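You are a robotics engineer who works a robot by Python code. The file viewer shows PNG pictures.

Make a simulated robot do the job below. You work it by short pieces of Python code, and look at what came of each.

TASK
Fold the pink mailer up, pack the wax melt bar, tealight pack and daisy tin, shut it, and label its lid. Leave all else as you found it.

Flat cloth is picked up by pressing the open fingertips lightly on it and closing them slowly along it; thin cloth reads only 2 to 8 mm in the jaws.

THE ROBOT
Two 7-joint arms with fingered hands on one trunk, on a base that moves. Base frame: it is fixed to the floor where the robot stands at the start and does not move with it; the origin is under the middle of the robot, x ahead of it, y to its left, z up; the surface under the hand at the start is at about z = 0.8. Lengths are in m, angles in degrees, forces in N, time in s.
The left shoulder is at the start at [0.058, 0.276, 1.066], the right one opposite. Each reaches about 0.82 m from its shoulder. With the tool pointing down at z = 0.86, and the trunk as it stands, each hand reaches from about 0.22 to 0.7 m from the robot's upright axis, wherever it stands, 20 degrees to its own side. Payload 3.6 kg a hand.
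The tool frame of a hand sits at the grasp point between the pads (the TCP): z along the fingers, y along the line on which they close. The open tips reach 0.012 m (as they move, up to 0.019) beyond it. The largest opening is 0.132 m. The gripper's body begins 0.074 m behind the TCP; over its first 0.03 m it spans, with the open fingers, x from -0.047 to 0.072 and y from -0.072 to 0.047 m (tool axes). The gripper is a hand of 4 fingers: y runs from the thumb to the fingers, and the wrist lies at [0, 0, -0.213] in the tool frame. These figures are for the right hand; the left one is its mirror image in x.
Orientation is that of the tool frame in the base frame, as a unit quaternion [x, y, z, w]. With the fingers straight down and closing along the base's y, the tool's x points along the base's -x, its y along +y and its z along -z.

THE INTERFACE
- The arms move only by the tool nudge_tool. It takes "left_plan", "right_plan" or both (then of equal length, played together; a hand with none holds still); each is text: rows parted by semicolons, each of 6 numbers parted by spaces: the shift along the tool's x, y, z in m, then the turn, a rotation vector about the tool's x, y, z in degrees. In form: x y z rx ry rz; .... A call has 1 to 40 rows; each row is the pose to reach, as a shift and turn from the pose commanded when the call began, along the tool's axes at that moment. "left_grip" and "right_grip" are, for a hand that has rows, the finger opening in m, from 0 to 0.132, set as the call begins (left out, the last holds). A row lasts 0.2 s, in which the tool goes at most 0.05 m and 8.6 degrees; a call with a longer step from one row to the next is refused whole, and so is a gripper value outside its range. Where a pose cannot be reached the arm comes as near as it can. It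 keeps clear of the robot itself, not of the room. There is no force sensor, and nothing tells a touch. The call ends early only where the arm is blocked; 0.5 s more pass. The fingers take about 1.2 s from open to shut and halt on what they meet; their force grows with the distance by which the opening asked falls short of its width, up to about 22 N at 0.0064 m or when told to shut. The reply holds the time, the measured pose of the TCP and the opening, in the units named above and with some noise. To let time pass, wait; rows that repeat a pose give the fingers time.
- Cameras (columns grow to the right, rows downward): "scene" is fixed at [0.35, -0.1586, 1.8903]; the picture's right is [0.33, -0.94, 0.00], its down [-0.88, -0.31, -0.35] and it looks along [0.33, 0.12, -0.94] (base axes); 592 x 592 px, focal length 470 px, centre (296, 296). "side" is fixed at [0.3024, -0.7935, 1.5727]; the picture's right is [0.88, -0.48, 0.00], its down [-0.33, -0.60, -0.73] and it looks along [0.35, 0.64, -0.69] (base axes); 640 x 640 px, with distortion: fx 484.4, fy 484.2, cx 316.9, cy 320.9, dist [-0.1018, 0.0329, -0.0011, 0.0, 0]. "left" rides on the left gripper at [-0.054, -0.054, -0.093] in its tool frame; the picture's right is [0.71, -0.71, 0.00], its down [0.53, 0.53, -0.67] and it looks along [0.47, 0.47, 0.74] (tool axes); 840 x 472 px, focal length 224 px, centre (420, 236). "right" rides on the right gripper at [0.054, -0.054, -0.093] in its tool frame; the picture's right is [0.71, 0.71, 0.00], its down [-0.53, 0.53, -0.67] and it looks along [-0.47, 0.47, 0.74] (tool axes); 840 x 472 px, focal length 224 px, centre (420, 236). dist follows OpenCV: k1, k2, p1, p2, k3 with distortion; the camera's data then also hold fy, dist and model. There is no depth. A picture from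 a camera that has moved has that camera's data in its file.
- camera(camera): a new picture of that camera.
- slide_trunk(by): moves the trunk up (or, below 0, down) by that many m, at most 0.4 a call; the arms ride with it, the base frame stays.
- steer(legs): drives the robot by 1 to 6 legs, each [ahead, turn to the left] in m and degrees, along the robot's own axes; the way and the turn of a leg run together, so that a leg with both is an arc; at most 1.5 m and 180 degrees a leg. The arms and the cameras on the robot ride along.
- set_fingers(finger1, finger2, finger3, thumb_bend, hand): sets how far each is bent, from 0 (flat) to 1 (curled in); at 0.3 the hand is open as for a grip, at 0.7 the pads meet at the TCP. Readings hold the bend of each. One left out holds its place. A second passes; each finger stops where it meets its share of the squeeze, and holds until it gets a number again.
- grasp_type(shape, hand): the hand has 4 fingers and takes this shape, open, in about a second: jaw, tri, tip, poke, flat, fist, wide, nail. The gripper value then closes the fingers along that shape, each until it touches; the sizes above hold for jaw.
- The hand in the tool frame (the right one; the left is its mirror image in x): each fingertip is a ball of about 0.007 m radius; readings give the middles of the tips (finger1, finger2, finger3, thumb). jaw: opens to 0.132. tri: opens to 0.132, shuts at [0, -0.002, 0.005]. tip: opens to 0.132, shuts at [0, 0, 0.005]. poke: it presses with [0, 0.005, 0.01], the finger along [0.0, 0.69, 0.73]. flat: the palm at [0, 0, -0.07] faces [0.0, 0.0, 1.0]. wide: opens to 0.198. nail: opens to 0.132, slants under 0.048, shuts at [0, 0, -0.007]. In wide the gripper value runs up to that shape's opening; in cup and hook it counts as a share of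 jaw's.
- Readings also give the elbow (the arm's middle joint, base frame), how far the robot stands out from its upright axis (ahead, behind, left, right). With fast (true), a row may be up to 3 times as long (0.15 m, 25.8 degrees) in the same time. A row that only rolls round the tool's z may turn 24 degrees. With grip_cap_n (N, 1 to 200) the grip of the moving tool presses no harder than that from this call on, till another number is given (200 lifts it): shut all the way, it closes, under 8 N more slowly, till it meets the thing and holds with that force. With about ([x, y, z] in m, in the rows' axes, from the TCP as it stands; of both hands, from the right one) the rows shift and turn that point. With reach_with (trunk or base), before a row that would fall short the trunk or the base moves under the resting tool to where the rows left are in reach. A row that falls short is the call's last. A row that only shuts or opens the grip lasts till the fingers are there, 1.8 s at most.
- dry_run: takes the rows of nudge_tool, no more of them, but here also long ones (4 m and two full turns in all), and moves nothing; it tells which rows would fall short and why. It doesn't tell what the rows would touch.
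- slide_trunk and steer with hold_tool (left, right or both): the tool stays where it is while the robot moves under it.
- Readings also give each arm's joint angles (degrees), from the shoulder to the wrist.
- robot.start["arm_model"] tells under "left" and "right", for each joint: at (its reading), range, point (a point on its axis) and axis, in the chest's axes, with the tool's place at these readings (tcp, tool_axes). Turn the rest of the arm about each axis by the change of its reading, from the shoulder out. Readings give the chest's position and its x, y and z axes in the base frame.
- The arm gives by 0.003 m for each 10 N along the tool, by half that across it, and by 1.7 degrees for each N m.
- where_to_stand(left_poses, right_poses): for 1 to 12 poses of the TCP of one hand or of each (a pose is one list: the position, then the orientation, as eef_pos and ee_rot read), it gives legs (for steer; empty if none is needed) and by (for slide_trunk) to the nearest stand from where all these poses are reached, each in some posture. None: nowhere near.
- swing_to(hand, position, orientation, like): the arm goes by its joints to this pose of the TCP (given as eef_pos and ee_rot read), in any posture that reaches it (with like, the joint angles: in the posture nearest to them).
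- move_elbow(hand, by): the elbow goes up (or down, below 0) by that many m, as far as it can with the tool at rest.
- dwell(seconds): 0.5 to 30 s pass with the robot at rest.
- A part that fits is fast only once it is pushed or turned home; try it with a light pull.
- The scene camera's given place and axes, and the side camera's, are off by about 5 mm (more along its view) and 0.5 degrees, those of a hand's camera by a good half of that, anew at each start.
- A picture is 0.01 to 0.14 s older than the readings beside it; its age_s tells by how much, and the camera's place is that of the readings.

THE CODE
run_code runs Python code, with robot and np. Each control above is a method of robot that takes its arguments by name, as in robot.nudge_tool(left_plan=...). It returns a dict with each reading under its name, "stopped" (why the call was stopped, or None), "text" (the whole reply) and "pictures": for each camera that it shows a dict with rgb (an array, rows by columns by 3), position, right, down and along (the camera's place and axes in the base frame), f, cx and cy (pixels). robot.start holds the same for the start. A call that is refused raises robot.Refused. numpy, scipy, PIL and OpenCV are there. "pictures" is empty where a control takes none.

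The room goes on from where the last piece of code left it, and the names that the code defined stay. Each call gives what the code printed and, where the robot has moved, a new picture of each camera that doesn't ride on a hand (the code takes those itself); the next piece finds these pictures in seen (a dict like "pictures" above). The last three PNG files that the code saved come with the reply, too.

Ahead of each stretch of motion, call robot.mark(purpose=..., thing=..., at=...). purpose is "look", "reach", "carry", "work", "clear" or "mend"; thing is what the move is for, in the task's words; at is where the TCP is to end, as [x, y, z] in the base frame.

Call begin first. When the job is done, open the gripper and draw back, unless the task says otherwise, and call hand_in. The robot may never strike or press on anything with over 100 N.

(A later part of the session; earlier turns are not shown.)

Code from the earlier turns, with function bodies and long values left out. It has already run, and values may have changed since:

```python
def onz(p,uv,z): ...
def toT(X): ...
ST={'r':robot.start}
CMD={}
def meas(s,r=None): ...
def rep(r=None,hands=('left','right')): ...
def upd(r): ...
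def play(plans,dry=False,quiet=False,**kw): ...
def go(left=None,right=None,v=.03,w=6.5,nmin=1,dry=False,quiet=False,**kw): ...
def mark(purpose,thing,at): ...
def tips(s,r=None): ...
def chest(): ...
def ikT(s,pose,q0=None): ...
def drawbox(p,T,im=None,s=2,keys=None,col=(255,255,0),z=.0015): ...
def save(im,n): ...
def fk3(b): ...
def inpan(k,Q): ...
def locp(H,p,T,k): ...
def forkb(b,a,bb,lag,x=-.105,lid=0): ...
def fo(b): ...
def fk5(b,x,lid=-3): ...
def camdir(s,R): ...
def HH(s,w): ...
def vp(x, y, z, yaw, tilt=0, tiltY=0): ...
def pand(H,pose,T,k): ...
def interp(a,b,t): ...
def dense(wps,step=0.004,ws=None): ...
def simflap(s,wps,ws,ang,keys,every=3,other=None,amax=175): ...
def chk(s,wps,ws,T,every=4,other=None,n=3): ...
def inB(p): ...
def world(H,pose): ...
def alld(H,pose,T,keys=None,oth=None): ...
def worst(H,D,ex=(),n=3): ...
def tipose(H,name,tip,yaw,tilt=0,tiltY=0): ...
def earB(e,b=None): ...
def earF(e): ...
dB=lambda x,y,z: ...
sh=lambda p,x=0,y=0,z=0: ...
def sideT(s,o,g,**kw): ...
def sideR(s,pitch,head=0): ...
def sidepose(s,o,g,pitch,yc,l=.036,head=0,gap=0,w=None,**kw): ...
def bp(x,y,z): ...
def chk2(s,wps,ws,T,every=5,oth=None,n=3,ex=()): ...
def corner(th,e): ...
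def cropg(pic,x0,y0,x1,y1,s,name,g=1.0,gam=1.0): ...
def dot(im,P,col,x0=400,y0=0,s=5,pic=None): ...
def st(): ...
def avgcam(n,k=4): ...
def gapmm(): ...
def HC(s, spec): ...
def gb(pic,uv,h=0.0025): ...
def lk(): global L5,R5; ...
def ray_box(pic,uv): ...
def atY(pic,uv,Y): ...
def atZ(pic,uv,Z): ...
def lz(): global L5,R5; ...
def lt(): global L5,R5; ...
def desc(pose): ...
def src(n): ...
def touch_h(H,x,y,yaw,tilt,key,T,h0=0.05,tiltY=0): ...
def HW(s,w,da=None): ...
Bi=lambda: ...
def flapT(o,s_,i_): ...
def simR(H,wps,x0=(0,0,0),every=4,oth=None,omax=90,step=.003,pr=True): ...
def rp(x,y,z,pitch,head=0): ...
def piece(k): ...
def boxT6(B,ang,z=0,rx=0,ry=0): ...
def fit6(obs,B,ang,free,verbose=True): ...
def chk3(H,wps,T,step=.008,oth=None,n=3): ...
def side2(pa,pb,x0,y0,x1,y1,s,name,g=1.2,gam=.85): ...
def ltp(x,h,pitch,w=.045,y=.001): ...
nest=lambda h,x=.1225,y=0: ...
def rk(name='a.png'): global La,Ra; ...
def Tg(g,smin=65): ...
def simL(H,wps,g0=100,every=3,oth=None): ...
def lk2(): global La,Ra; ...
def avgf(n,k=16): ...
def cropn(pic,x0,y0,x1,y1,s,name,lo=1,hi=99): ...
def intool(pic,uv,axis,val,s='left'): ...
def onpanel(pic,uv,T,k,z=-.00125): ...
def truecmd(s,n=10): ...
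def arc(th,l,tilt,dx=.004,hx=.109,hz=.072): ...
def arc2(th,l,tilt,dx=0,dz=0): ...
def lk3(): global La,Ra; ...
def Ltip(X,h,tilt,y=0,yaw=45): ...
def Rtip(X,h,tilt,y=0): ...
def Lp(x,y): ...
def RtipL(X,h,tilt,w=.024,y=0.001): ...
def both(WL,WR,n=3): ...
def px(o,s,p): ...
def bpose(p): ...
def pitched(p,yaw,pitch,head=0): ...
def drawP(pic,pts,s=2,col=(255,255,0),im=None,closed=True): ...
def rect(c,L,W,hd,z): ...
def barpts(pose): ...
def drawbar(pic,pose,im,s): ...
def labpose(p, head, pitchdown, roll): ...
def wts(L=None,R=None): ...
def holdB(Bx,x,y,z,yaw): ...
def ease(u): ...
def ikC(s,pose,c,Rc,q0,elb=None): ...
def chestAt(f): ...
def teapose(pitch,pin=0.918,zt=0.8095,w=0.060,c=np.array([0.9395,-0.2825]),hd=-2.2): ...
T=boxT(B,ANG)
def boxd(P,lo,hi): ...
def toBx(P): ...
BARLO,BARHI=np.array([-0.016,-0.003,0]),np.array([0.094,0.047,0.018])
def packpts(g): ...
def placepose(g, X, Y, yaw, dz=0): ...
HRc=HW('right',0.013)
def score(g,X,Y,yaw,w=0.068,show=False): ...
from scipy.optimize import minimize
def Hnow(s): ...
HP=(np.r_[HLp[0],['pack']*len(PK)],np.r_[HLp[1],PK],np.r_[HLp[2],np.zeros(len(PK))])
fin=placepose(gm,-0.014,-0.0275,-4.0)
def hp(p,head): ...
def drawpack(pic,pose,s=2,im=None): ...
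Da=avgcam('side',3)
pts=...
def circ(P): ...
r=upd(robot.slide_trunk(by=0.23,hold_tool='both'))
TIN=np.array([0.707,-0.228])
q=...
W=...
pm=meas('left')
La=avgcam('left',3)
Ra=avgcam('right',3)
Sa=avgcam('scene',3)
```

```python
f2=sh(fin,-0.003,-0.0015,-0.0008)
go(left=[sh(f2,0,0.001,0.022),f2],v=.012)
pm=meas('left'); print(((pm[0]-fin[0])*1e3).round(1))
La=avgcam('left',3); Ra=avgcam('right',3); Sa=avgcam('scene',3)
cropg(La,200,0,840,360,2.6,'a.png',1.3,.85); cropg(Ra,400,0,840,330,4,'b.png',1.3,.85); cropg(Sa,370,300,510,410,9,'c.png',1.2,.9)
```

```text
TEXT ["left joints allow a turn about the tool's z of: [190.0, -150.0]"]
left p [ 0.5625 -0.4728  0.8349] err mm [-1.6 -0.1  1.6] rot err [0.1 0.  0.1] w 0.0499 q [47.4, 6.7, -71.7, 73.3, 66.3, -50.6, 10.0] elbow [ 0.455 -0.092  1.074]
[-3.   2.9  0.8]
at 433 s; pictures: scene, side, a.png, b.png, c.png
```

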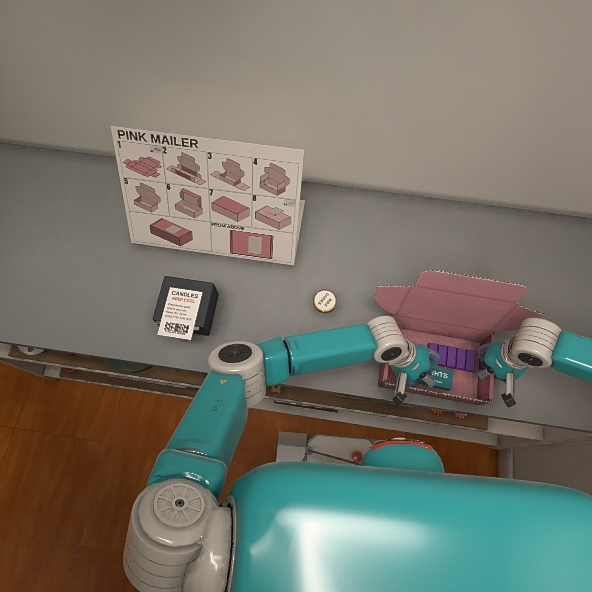

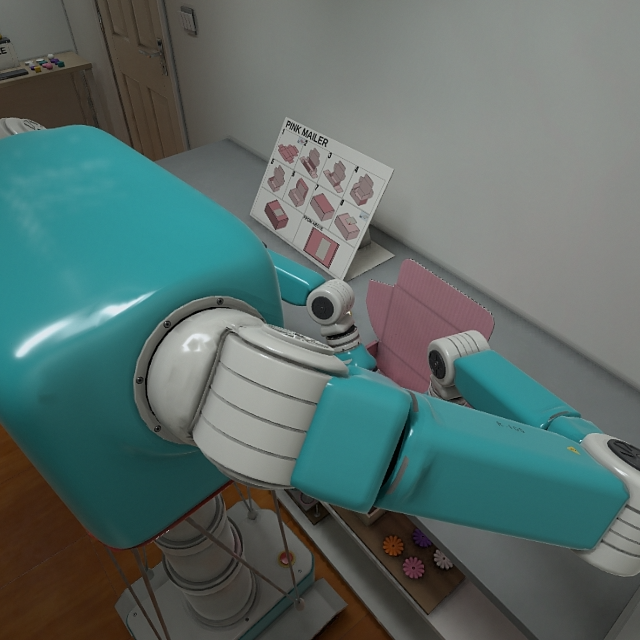

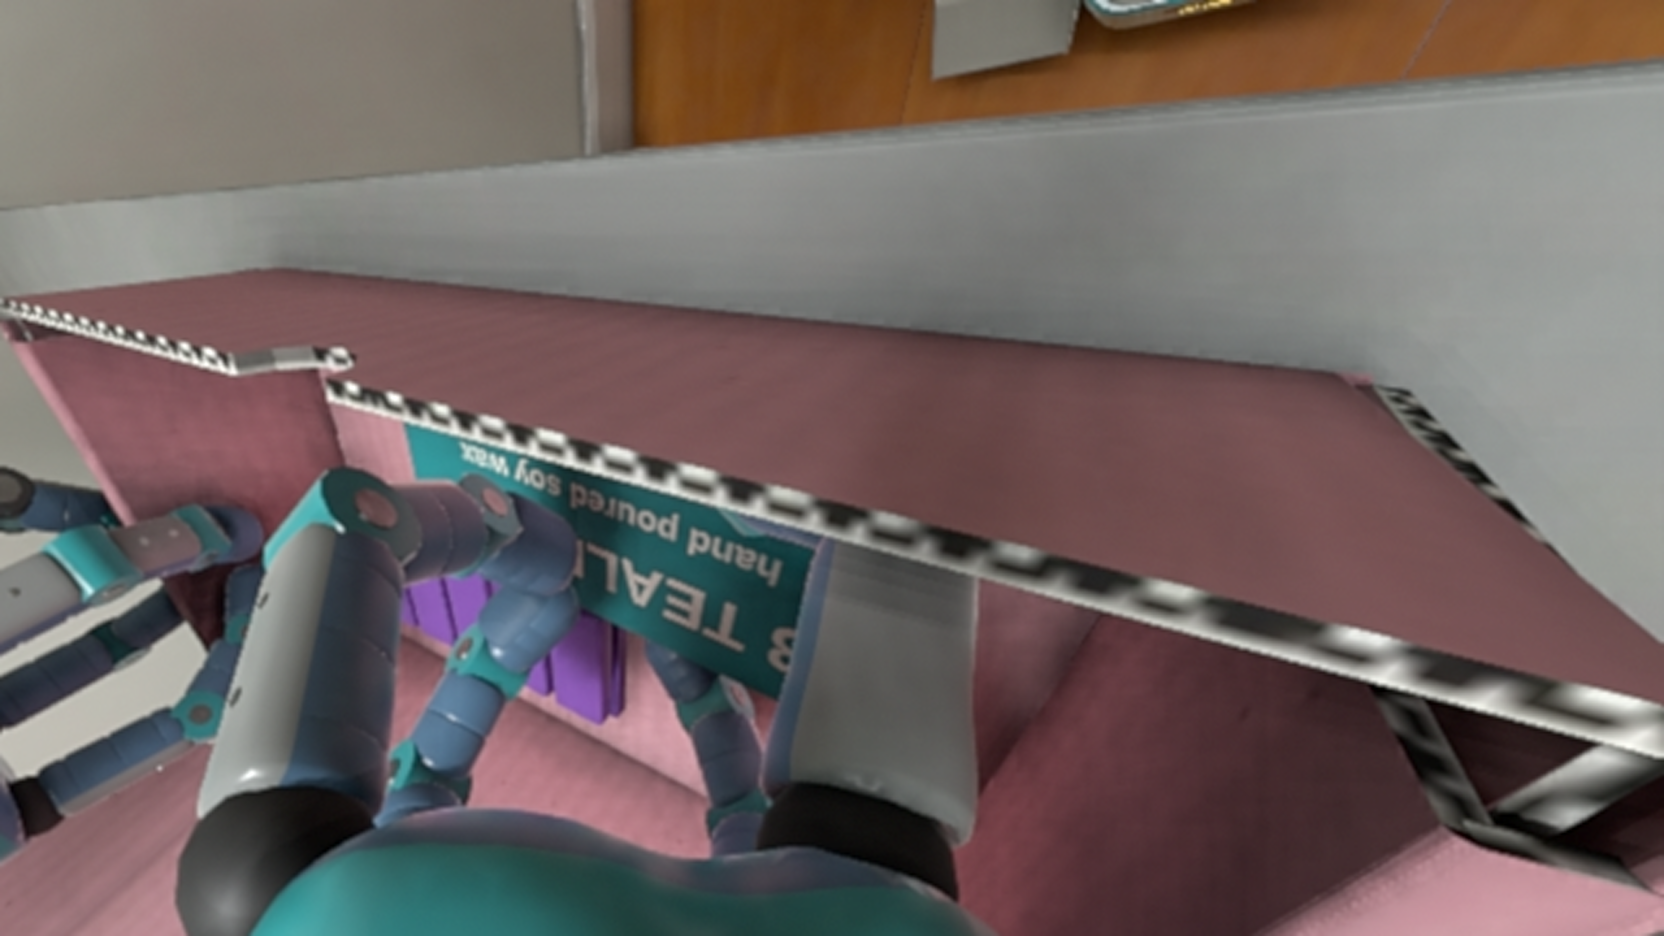

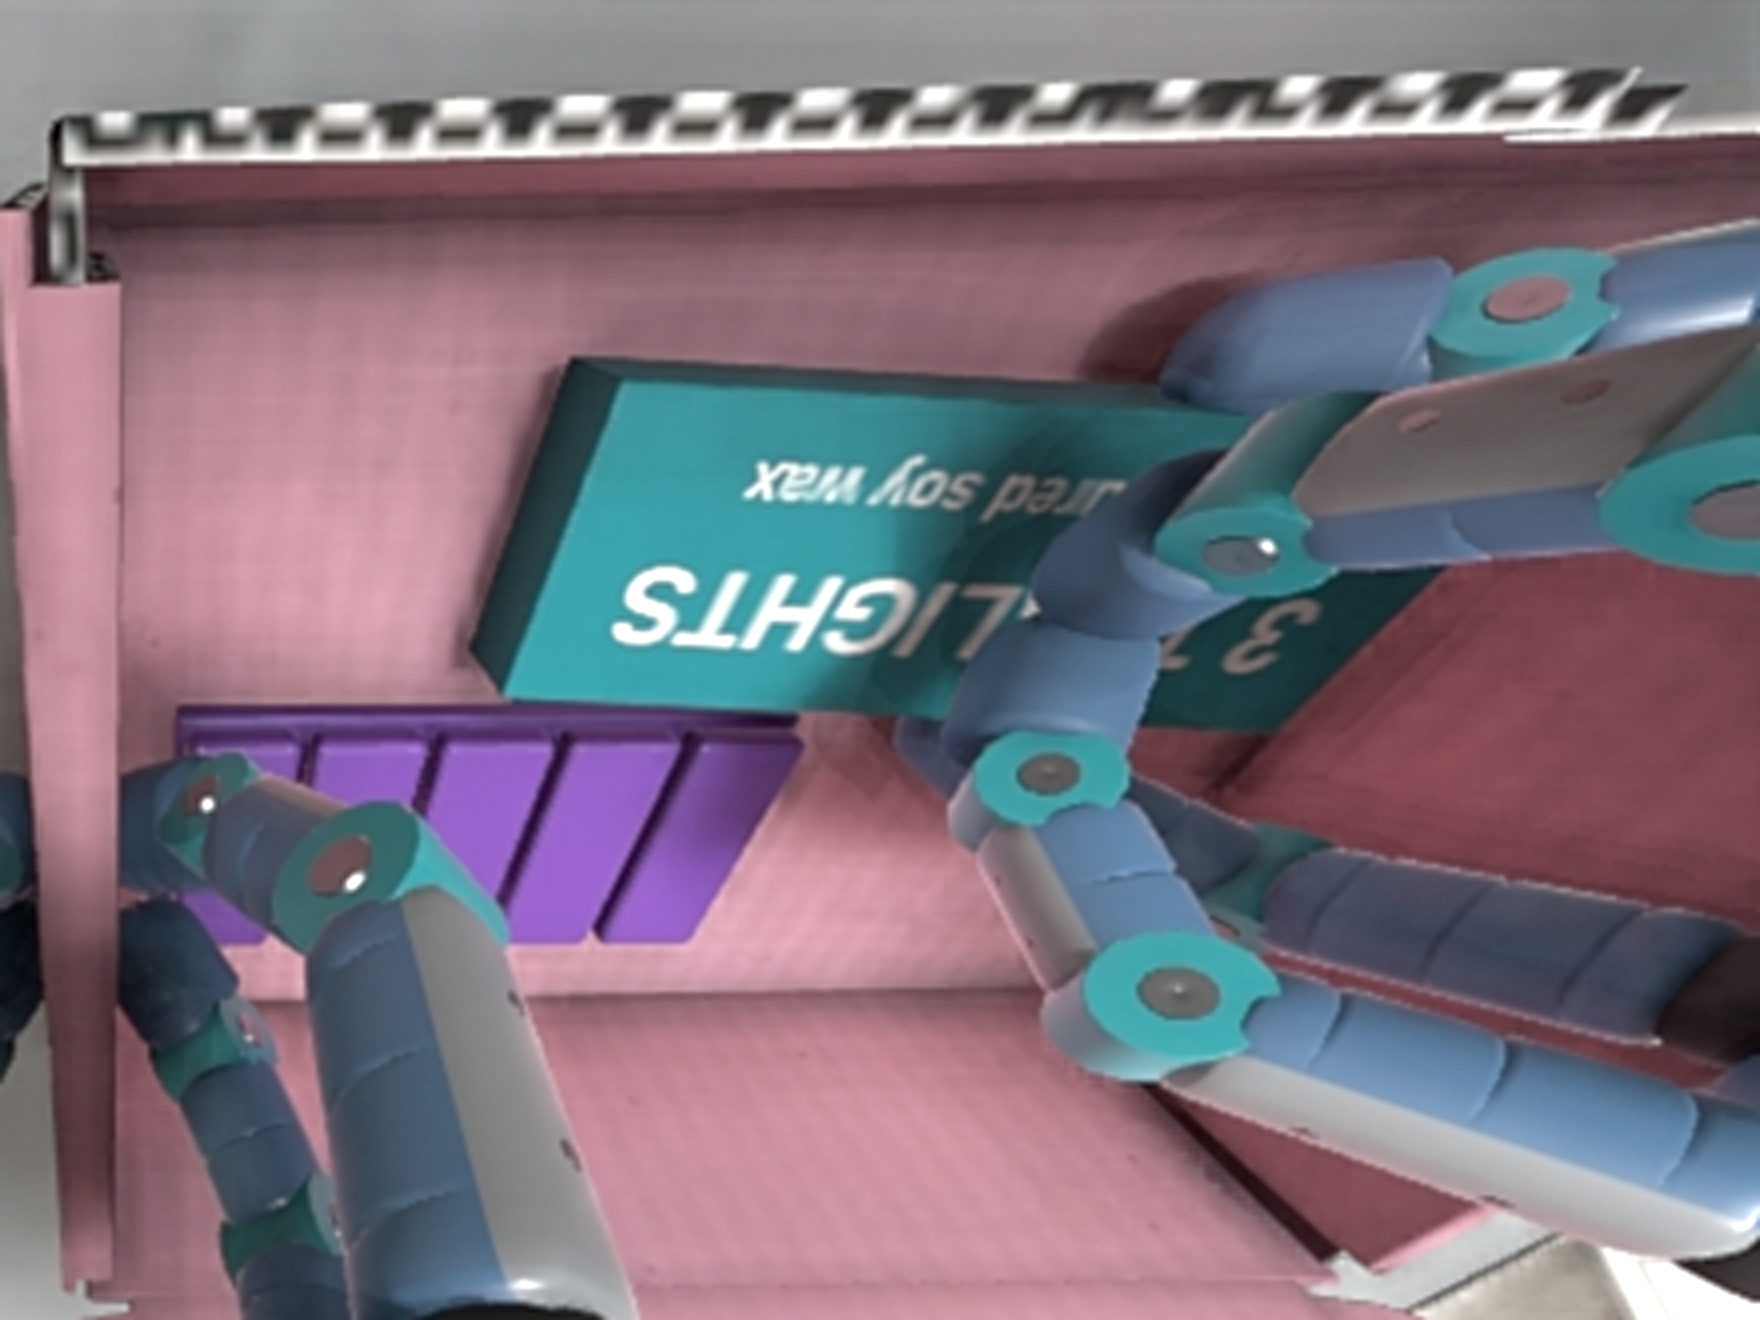

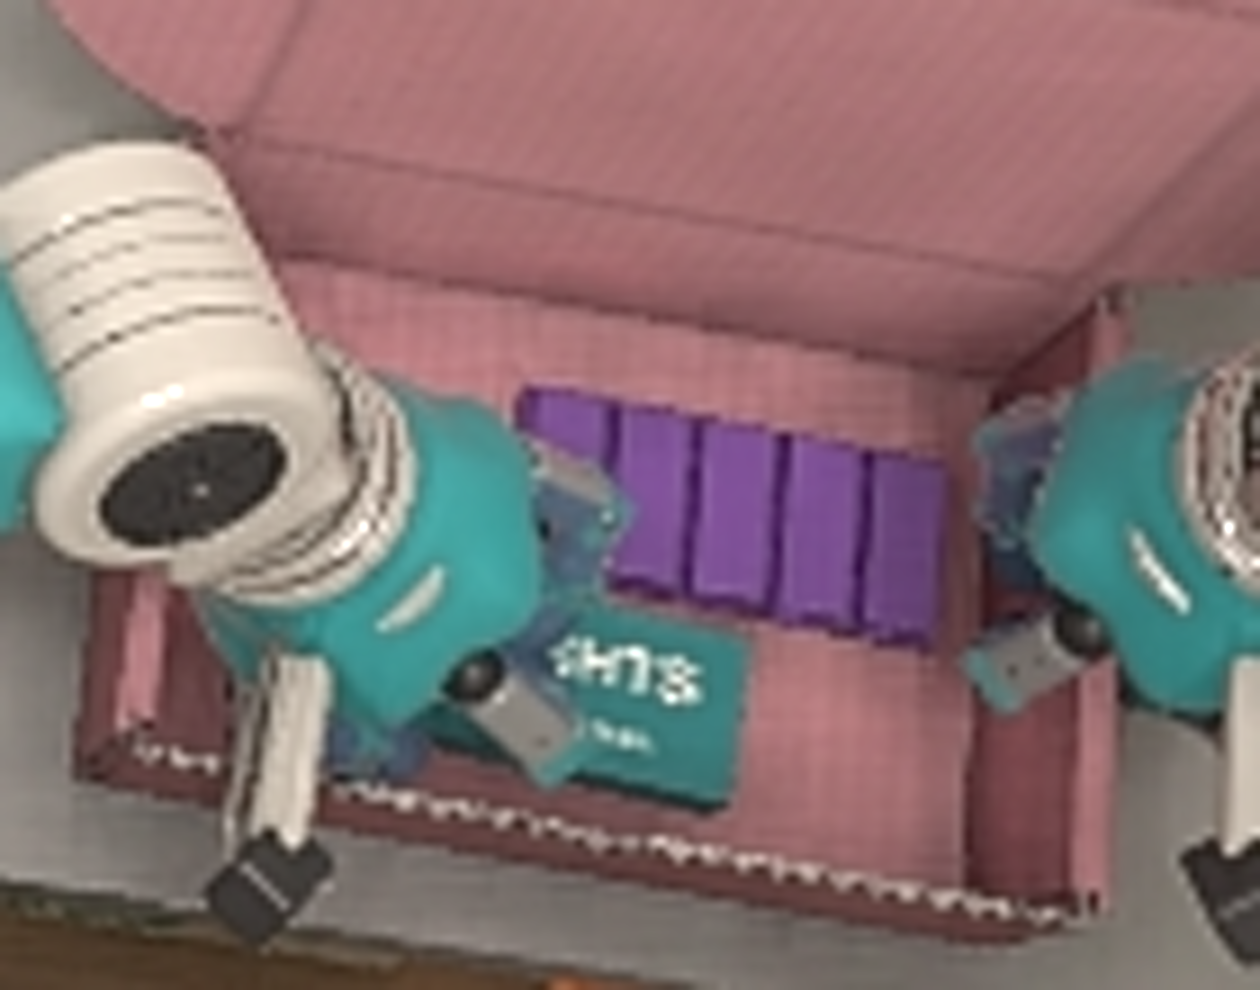

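```python
mark('clear','tealight pack',sh(f2,-.01,0.004,0.10)[0])
r=play({'left':[CMD['left']]},left_grip=0.072)
Ra=avgcam('right',3); cropg(Ra,400,0,840,330,4,'b.png',1.3,.85)
o=(400-.375,-.375)
print([inB(toT(onz(Ra,px(o,4,p),0.8028+0.0168))).round(4) for p in ((620,380),(505,698),(1272,733))])
print(tips('left').round(4))
PLO,PHI=np.array([-0.082,-0.05,0]),np.array([0.045,-0.005,0.0196])
def tinscore(x,show=False,w=0.066):
    X,Y,tx,ty=x[0]/1e3,x[1]/1e3,x[2],x[3]
    p=vp(X,Y,0.0028+0.0125,45,tx,ty); p=(p[0]-p[1][:,2]*0.005,p[1]); H=HW('left',w)
    D=alld(H,p,T,keys=['f','b','iL','sL','lid','wL','tuck'],oth=(HRc,CMD['right'])); D.pop('table'); Wb=toBx(world(H,p))
    D['bar']=boxd(Wb,BARLO-np.array([.002,0,0]),BARHI)-H[2]; D['pack']=boxd(Wb,PLO,PHI)-H[2]
    m={k:v.min() for k,v in D.items()}; m['tinpack']=Y-.029-PHI[1]
    if show: print({k:round(float(v)*1e3,1) for k,v in m.items()})
    return min(m.values())
for tx,ty in ((0,0),(0,-5),(3,-8),(3,-11)):
    s=minimize(lambda x:-tinscore([x[0],x[1],tx,ty])*1e3,[-54,30],method='Nelder-Mead',options={'maxfev':60}); print(tx,ty,s.x.round(1)); tinscore([*s.x,tx,ty],True)
```

```text
TEXT ["left joints allow a turn about the tool's z of: [190.0, -150.0]"]
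left p [ 0.5619 -0.4729  0.8362] err mm [-2.2 -0.3  2.9] rot err [0.1 0.  0.1] w 0.0774 q [47.4, 6.7, -71.6, 73.4, 66.3, -50.7, 10.0] elbow [ 0.454 -0.091  1.071]
[array([ 0.0394, -0.0551,  0.0196]), array([ 0.0412, -0.0112,  0.0196]), array([-0.0881, -0.002 ,  0.0196])]
[[ 0.5302 -0.4972  0.8484]
 [ 0.5891 -0.5033  0.8499]
 [ 0.5943 -0.4543  0.815 ]
 [ 0.53   -0.4441  0.8116]]
0 0 [-55.2  30.4]
{'f': 36.3, 'b': -2.4, 'iL': 2.1, 'sL': 6.4, 'lid': 3.2, 'wL': 8.6, 'tuck': 7.5, 'other': 53.7, 'bar': 0.0, 'pack': -2.4, 'tinpack': 6.4}
0 -5 [-55.9  33.6]
{'f': 26.8, 'b': -1.5, 'iL': 1.3, 'sL': 4.9, 'lid': 3.4, 'wL': 7.7, 'tuck': 23.1, 'other': 52.5, 'bar': -0.6, 'pack': -1.5, 'tinpack': 9.6}
3 -8 [-59.4  36.3]
{'f': 21.1, 'b': -2.2, 'iL': 0.1, 'sL': 2.7, 'lid': 2.2, 'wL': 5.6, 'tuck': 31.4, 'other': 44.6, 'bar': -0.7, 'pack': -2.2, 'tinpack': 12.3}
3 -11 [-54.  30.]
{'f': 12.8, 'b': 5.2, 'iL': 5.5, 'sL': 6.9, 'lid': 9.4, 'wL': 13.6, 'tuck': 48.6, 'other': 40.2, 'bar': -4.4, 'pack': -7.0, 'tinpack': 6.0}
at 434 s; pictures: scene, side, b.png
```

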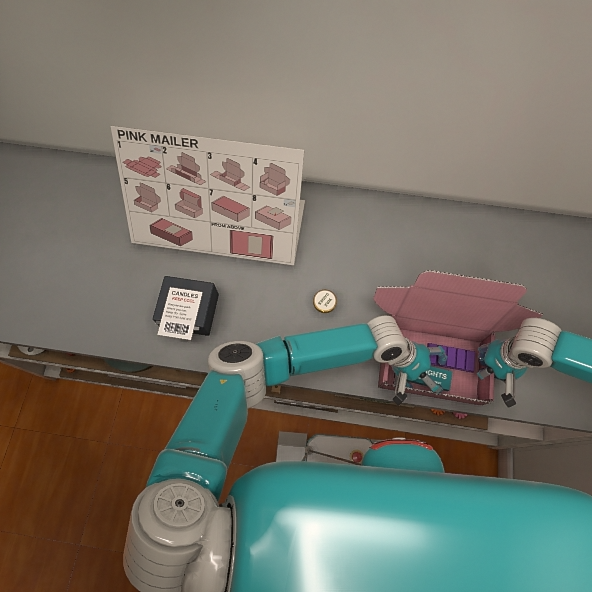

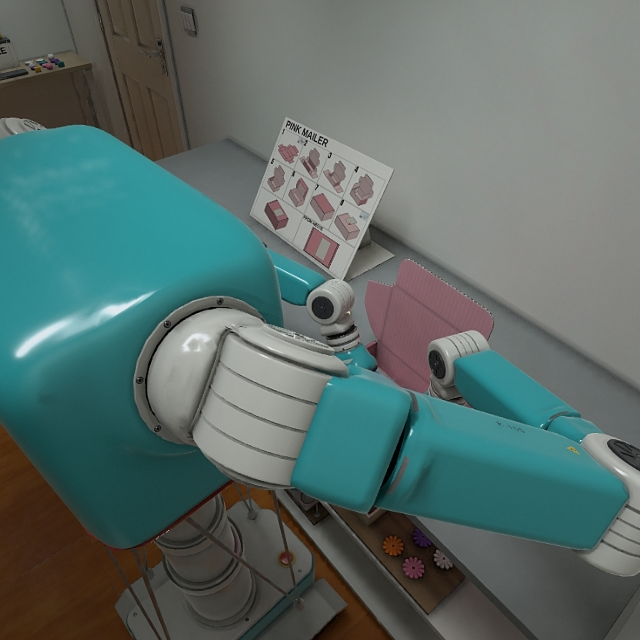

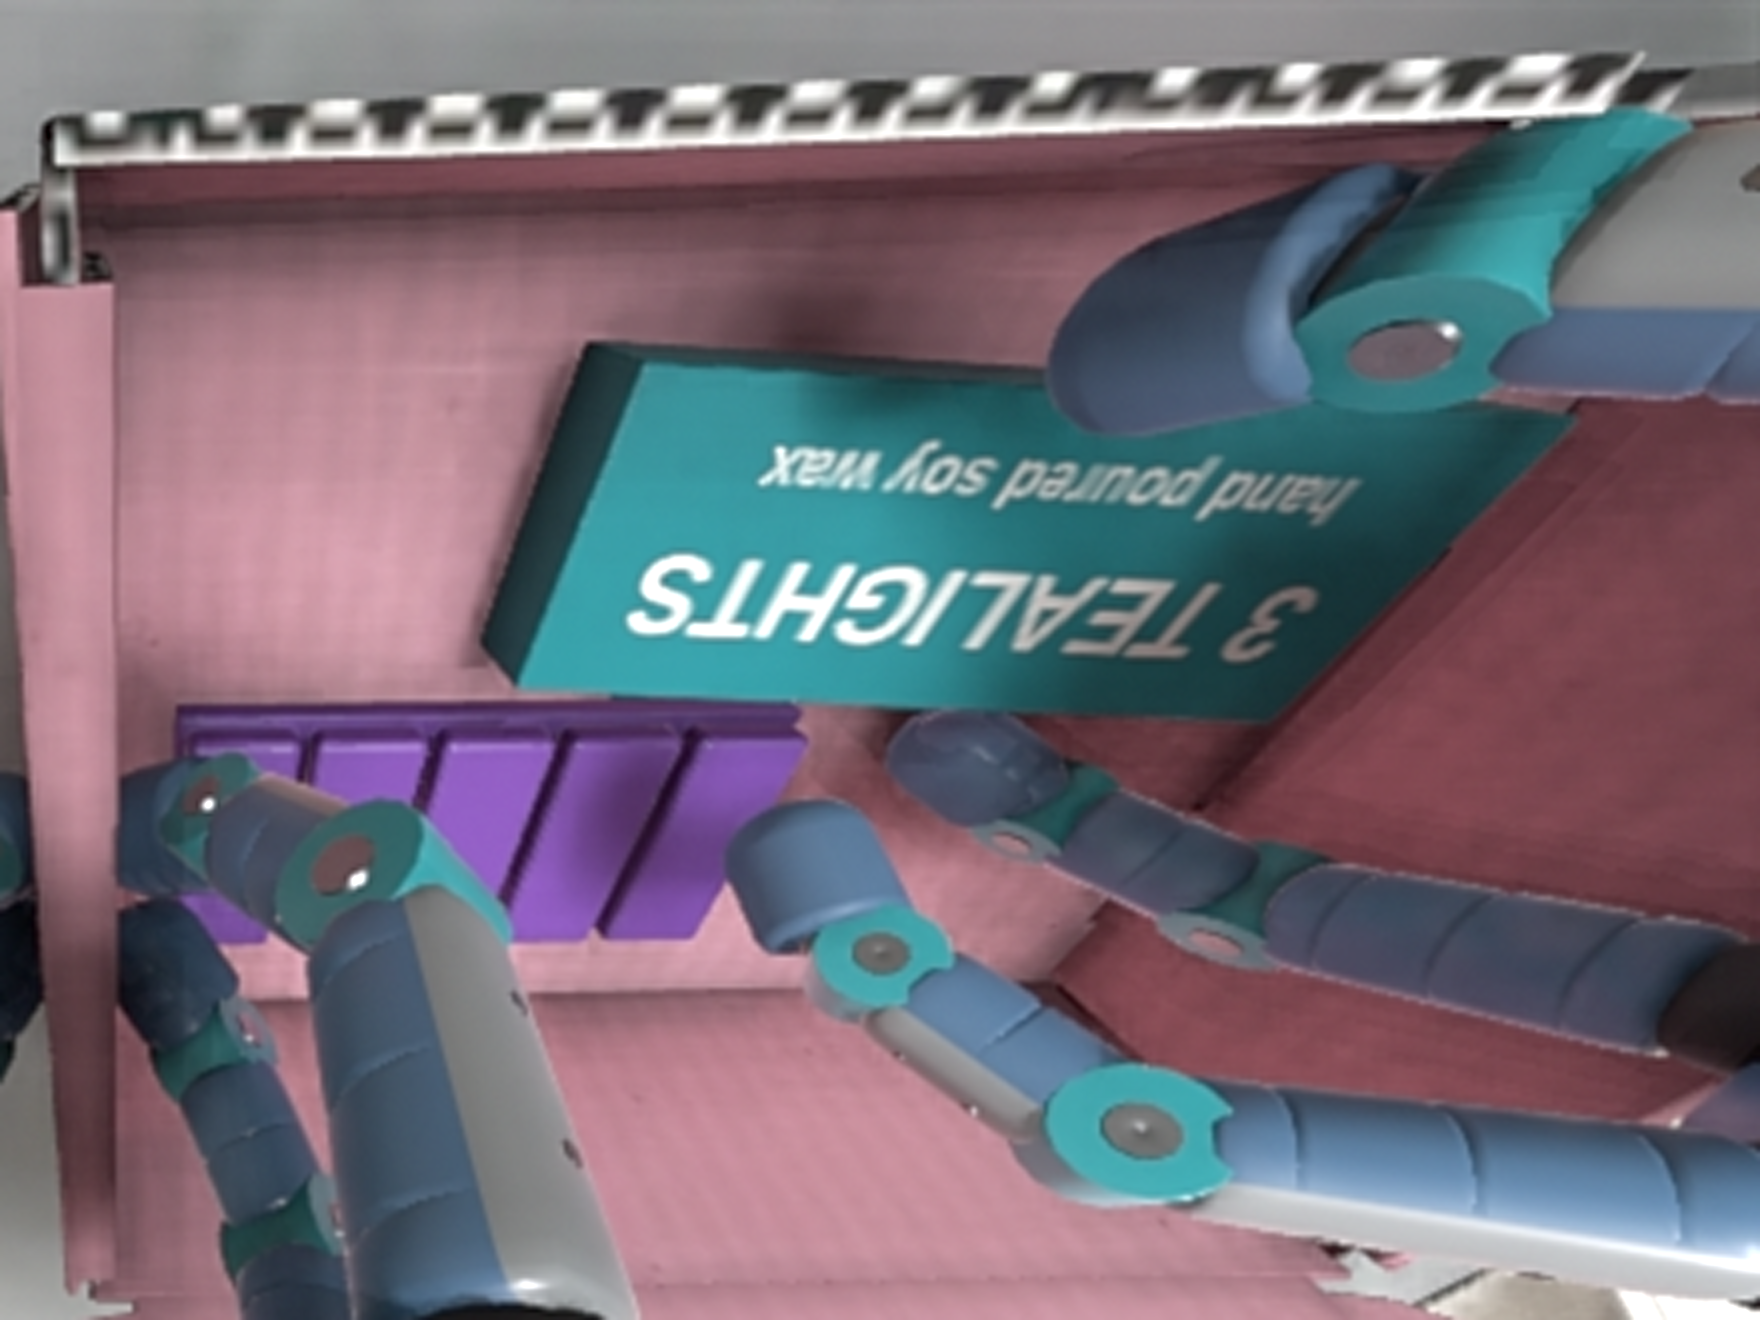

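```python
c0=CMD['left']
gt=pitched(np.r_[TIN,0.8165]-np.array([0.0003,0,0]),-45-1.5,3,0)
def mixR(t): return interp((c0[0],c0[1]),gt,t)[1]
W=[sh(c0,0,0.003,0.012),sh(c0,-0.002,0.008,0.055),(bp(-0.04,-0.018,0.128),mixR(.08)),(bp(-0.13,-0.012,0.142),mixR(.35)),(np.array([0.62,-0.27,0.925]),mixR(.65)),(np.array([0.685,-0.232,0.885]),mixR(.92)),(gt[0]+np.array([-0.001,0,0.032]),gt[1])]
HLo=Hnow('left')
q=ST['r']['left_joint angles']
for t,p,w in dense([CMD['left']]+W+[gt],.03):
    q,e,el=ikT('left',p,q); print('%.2f'%t,p[0].round(3),worst(HLo,alld(HLo,p,T,oth=(HRc,CMD['right'])),n=2),np.round(q),round(e,1),el.round(2))
go(left=W+[gt],dry=True)
```

```text
1.00 [ 0.567 -0.473  0.845] [(1, 'thp', 'f'), (10, 'thp', 'iL')] [ 48.   7. -71.  74.  67. -51.  10.] 0.0 [ 0.46 -0.09  1.07]
1.50 [ 0.57  -0.472  0.867] [(5, 'thp', 'f'), (14, 'thp', 'iL')] [ 50.   8. -70.  77.  67. -54.  12.] 0.0 [ 0.46 -0.09  1.08]
2.00 [ 0.572 -0.471  0.888] [(10, 'thm', 'f'), (22, 'thp', 'iL')] [ 51.   9. -69.  80.  67. -56.  15.] 0.0 [ 0.47 -0.08  1.09]
2.50 [ 0.574 -0.463  0.908] [(20, 'thd', 'f'), (30, 'thm', 'iL')] [ 53.  11. -68.  84.  67. -59.  18.] 0.0 [ 0.48 -0.07  1.1 ]
3.00 [ 0.576 -0.455  0.928] [(34, 'thtip', 'f'), (39, 'thm', 'iL')] [ 55.  13. -67.  87.  68. -62.  21.] 0.0 [ 0.48 -0.07  1.11]
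3.25 [ 0.579 -0.432  0.932] [(31, 'thtip', 'iL'), (31, 'thtip', 'sL')] [ 56.  16. -67.  90.  68. -64.  22.] 0.0 [ 0.49 -0.05  1.12]
3.50 [ 0.581 -0.41   0.935] [(33, 'thtip', 'iL'), (33, 'thtip', 'oL')] [ 56.  19. -67.  93.  68. -66.  23.] 0.0 [ 0.49 -0.04  1.12]
3.75 [ 0.583 -0.388  0.938] [(43, 'thtip', 'oL'), (43, 'thtip', 'sL')] [ 57.  22. -67.  96.  68. -68.  24.] 0.0 [ 0.49 -0.02  1.13]
4.00 [ 0.585 -0.365  0.942] [(50, 'f3m', 'wL'), (57, 'f2p', 'lid')] [ 57.  25. -67.  98.  68. -71.  25.] 0.0 [ 0.49 -0.01  1.14]
4.25 [ 0.594 -0.341  0.938] [(48, 'f2p', 'wL'), (52, 'f2m', 'lid')] [ 57.  27. -67.  98.  69. -72.  24.] 0.0 [0.49 0.   1.14]
4.50 [ 0.603 -0.318  0.934] [(40, 'f2p', 'wL'), (56, 'f2m', 'lid')] [ 58.  29. -68.  98.  69. -73.  23.] 0.0 [0.49 0.01 1.15]
4.75 [ 0.611 -0.294  0.929] [(31, 'f2p', 'wL'), (67, 'f2m', 'lid')] [ 58.  31. -68.  98.  69. -74.  21.] 0.0 [0.49 0.02 1.15]
5.00 [ 0.62  -0.27   0.925] [(31, 'f2p', 'wL'), (84, 'f2m', 'lid')] [ 58.  33. -69.  97.  69. -75.  20.] 0.0 [0.49 0.03 1.16]
5.33 [ 0.642 -0.257  0.912] [(28, 'f2p', 'wL'), (90, 'f2p', 'lid')] [ 59.  32. -70.  91.  69. -75.  17.] 0.0 [0.49 0.02 1.16]
5.67 [ 0.663 -0.245  0.898] [(40, 'f2p', 'wL'), (81, 'thtip', 'table')] [ 60.  30. -71.  85.  68. -76.  14.] 0.0 [0.5  0.01 1.16]
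6.00 [ 0.685 -0.232  0.885] [(55, 'palm', 'wL'), (70, 'thtip', 'table')] [ 62.  28. -72.  77.  67. -75.  10.] 0.0 [ 0.5  -0.    1.16]
6.50 [ 0.695 -0.23   0.867] [(52, 'thtip', 'table'), (54, 'palm', 'wL')] [ 61.  25. -73.  71.  67. -74.   8.] 0.0 [ 0.5  -0.01  1.16]
7.00 [ 0.706 -0.228  0.848] [(34, 'f1tip', 'table'), (54, 'palm', 'wL')] [ 61.  22. -74.  65.  66. -72.   6.] 0.0 [ 0.5  -0.03  1.15]
7.50 [ 0.706 -0.228  0.832] [(18, 'f1tip', 'table'), (55, 'palm', 'wL')] [ 60.  20. -75.  62.  65. -71.   4.] 0.0 [ 0.5  -0.04  1.14]
8.00 [ 0.707 -0.228  0.816] [(2, 'f1tip', 'table'), (51, 'wrist', 'wL')] [ 59.  18. -75.  58.  65. -69.   3.] 0.0 [ 0.5  -0.05  1.14]
dry: every row is in reach
left fingertips at the last pose, as now bent (base frame): [[0.712, -0.13, 0.812], [0.77, -0.121, 0.815], [0.761, -0.061, 0.815], [0.697, -0.067, 0.812]]
at 434 s; pictures: scene, side
```

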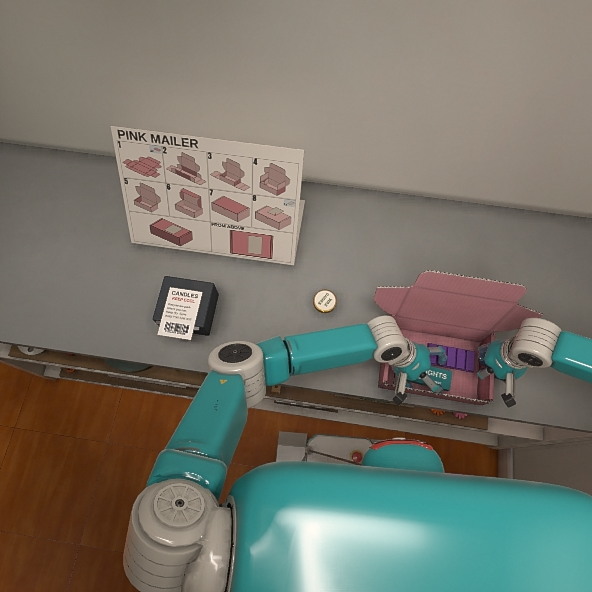

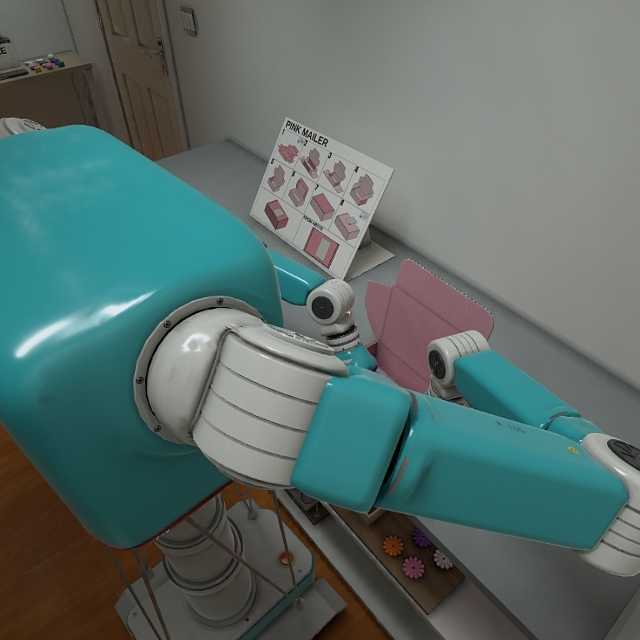

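```python
mark('reach','daisy tin',gt[0])
go(left=W,v=.03)
La=avgcam('left',3); Sa=avgcam('scene',3); Ra=avgcam('right',3)
cir=lambda c,r,z:[np.r_[c+r*np.array([np.cos(a),np.sin(a)]),z] for a in np.linspace(0,2*np.pi,40)]
save(drawP(La,cir(TIN,.029,.8),im=drawP(La,cir(TIN,.029,.817))),'a.png'); cropg(Sa,370,300,510,410,9,'c.png',1.2,.9); cropg(Ra,400,0,840,330,4,'b.png',1.3,.85)
print(ST['r']['left_fingertips'])
```

```text
TEXT ["left joints allow a turn about the tool's z of: [180.0, -200.0]"]
left p [ 0.7046 -0.2283  0.8496] err mm [-1.1 -0.3  1.1] rot err [ 0.2  0.2 -0.2] w 0.0723 q [61.1, 21.6, -73.7, 65.3, 65.2, -73.4, 5.7] elbow [ 0.504 -0.031  1.151]
[[-0.0413, 0.0001, 0.006], [-0.0002, 0.0427, 0.005], [0.0427, 0.0002, 0.0045], [-0.001, -0.0431, 0.0047]]
at 438 s; pictures: scene, side, a.png, c.png, b.png
```

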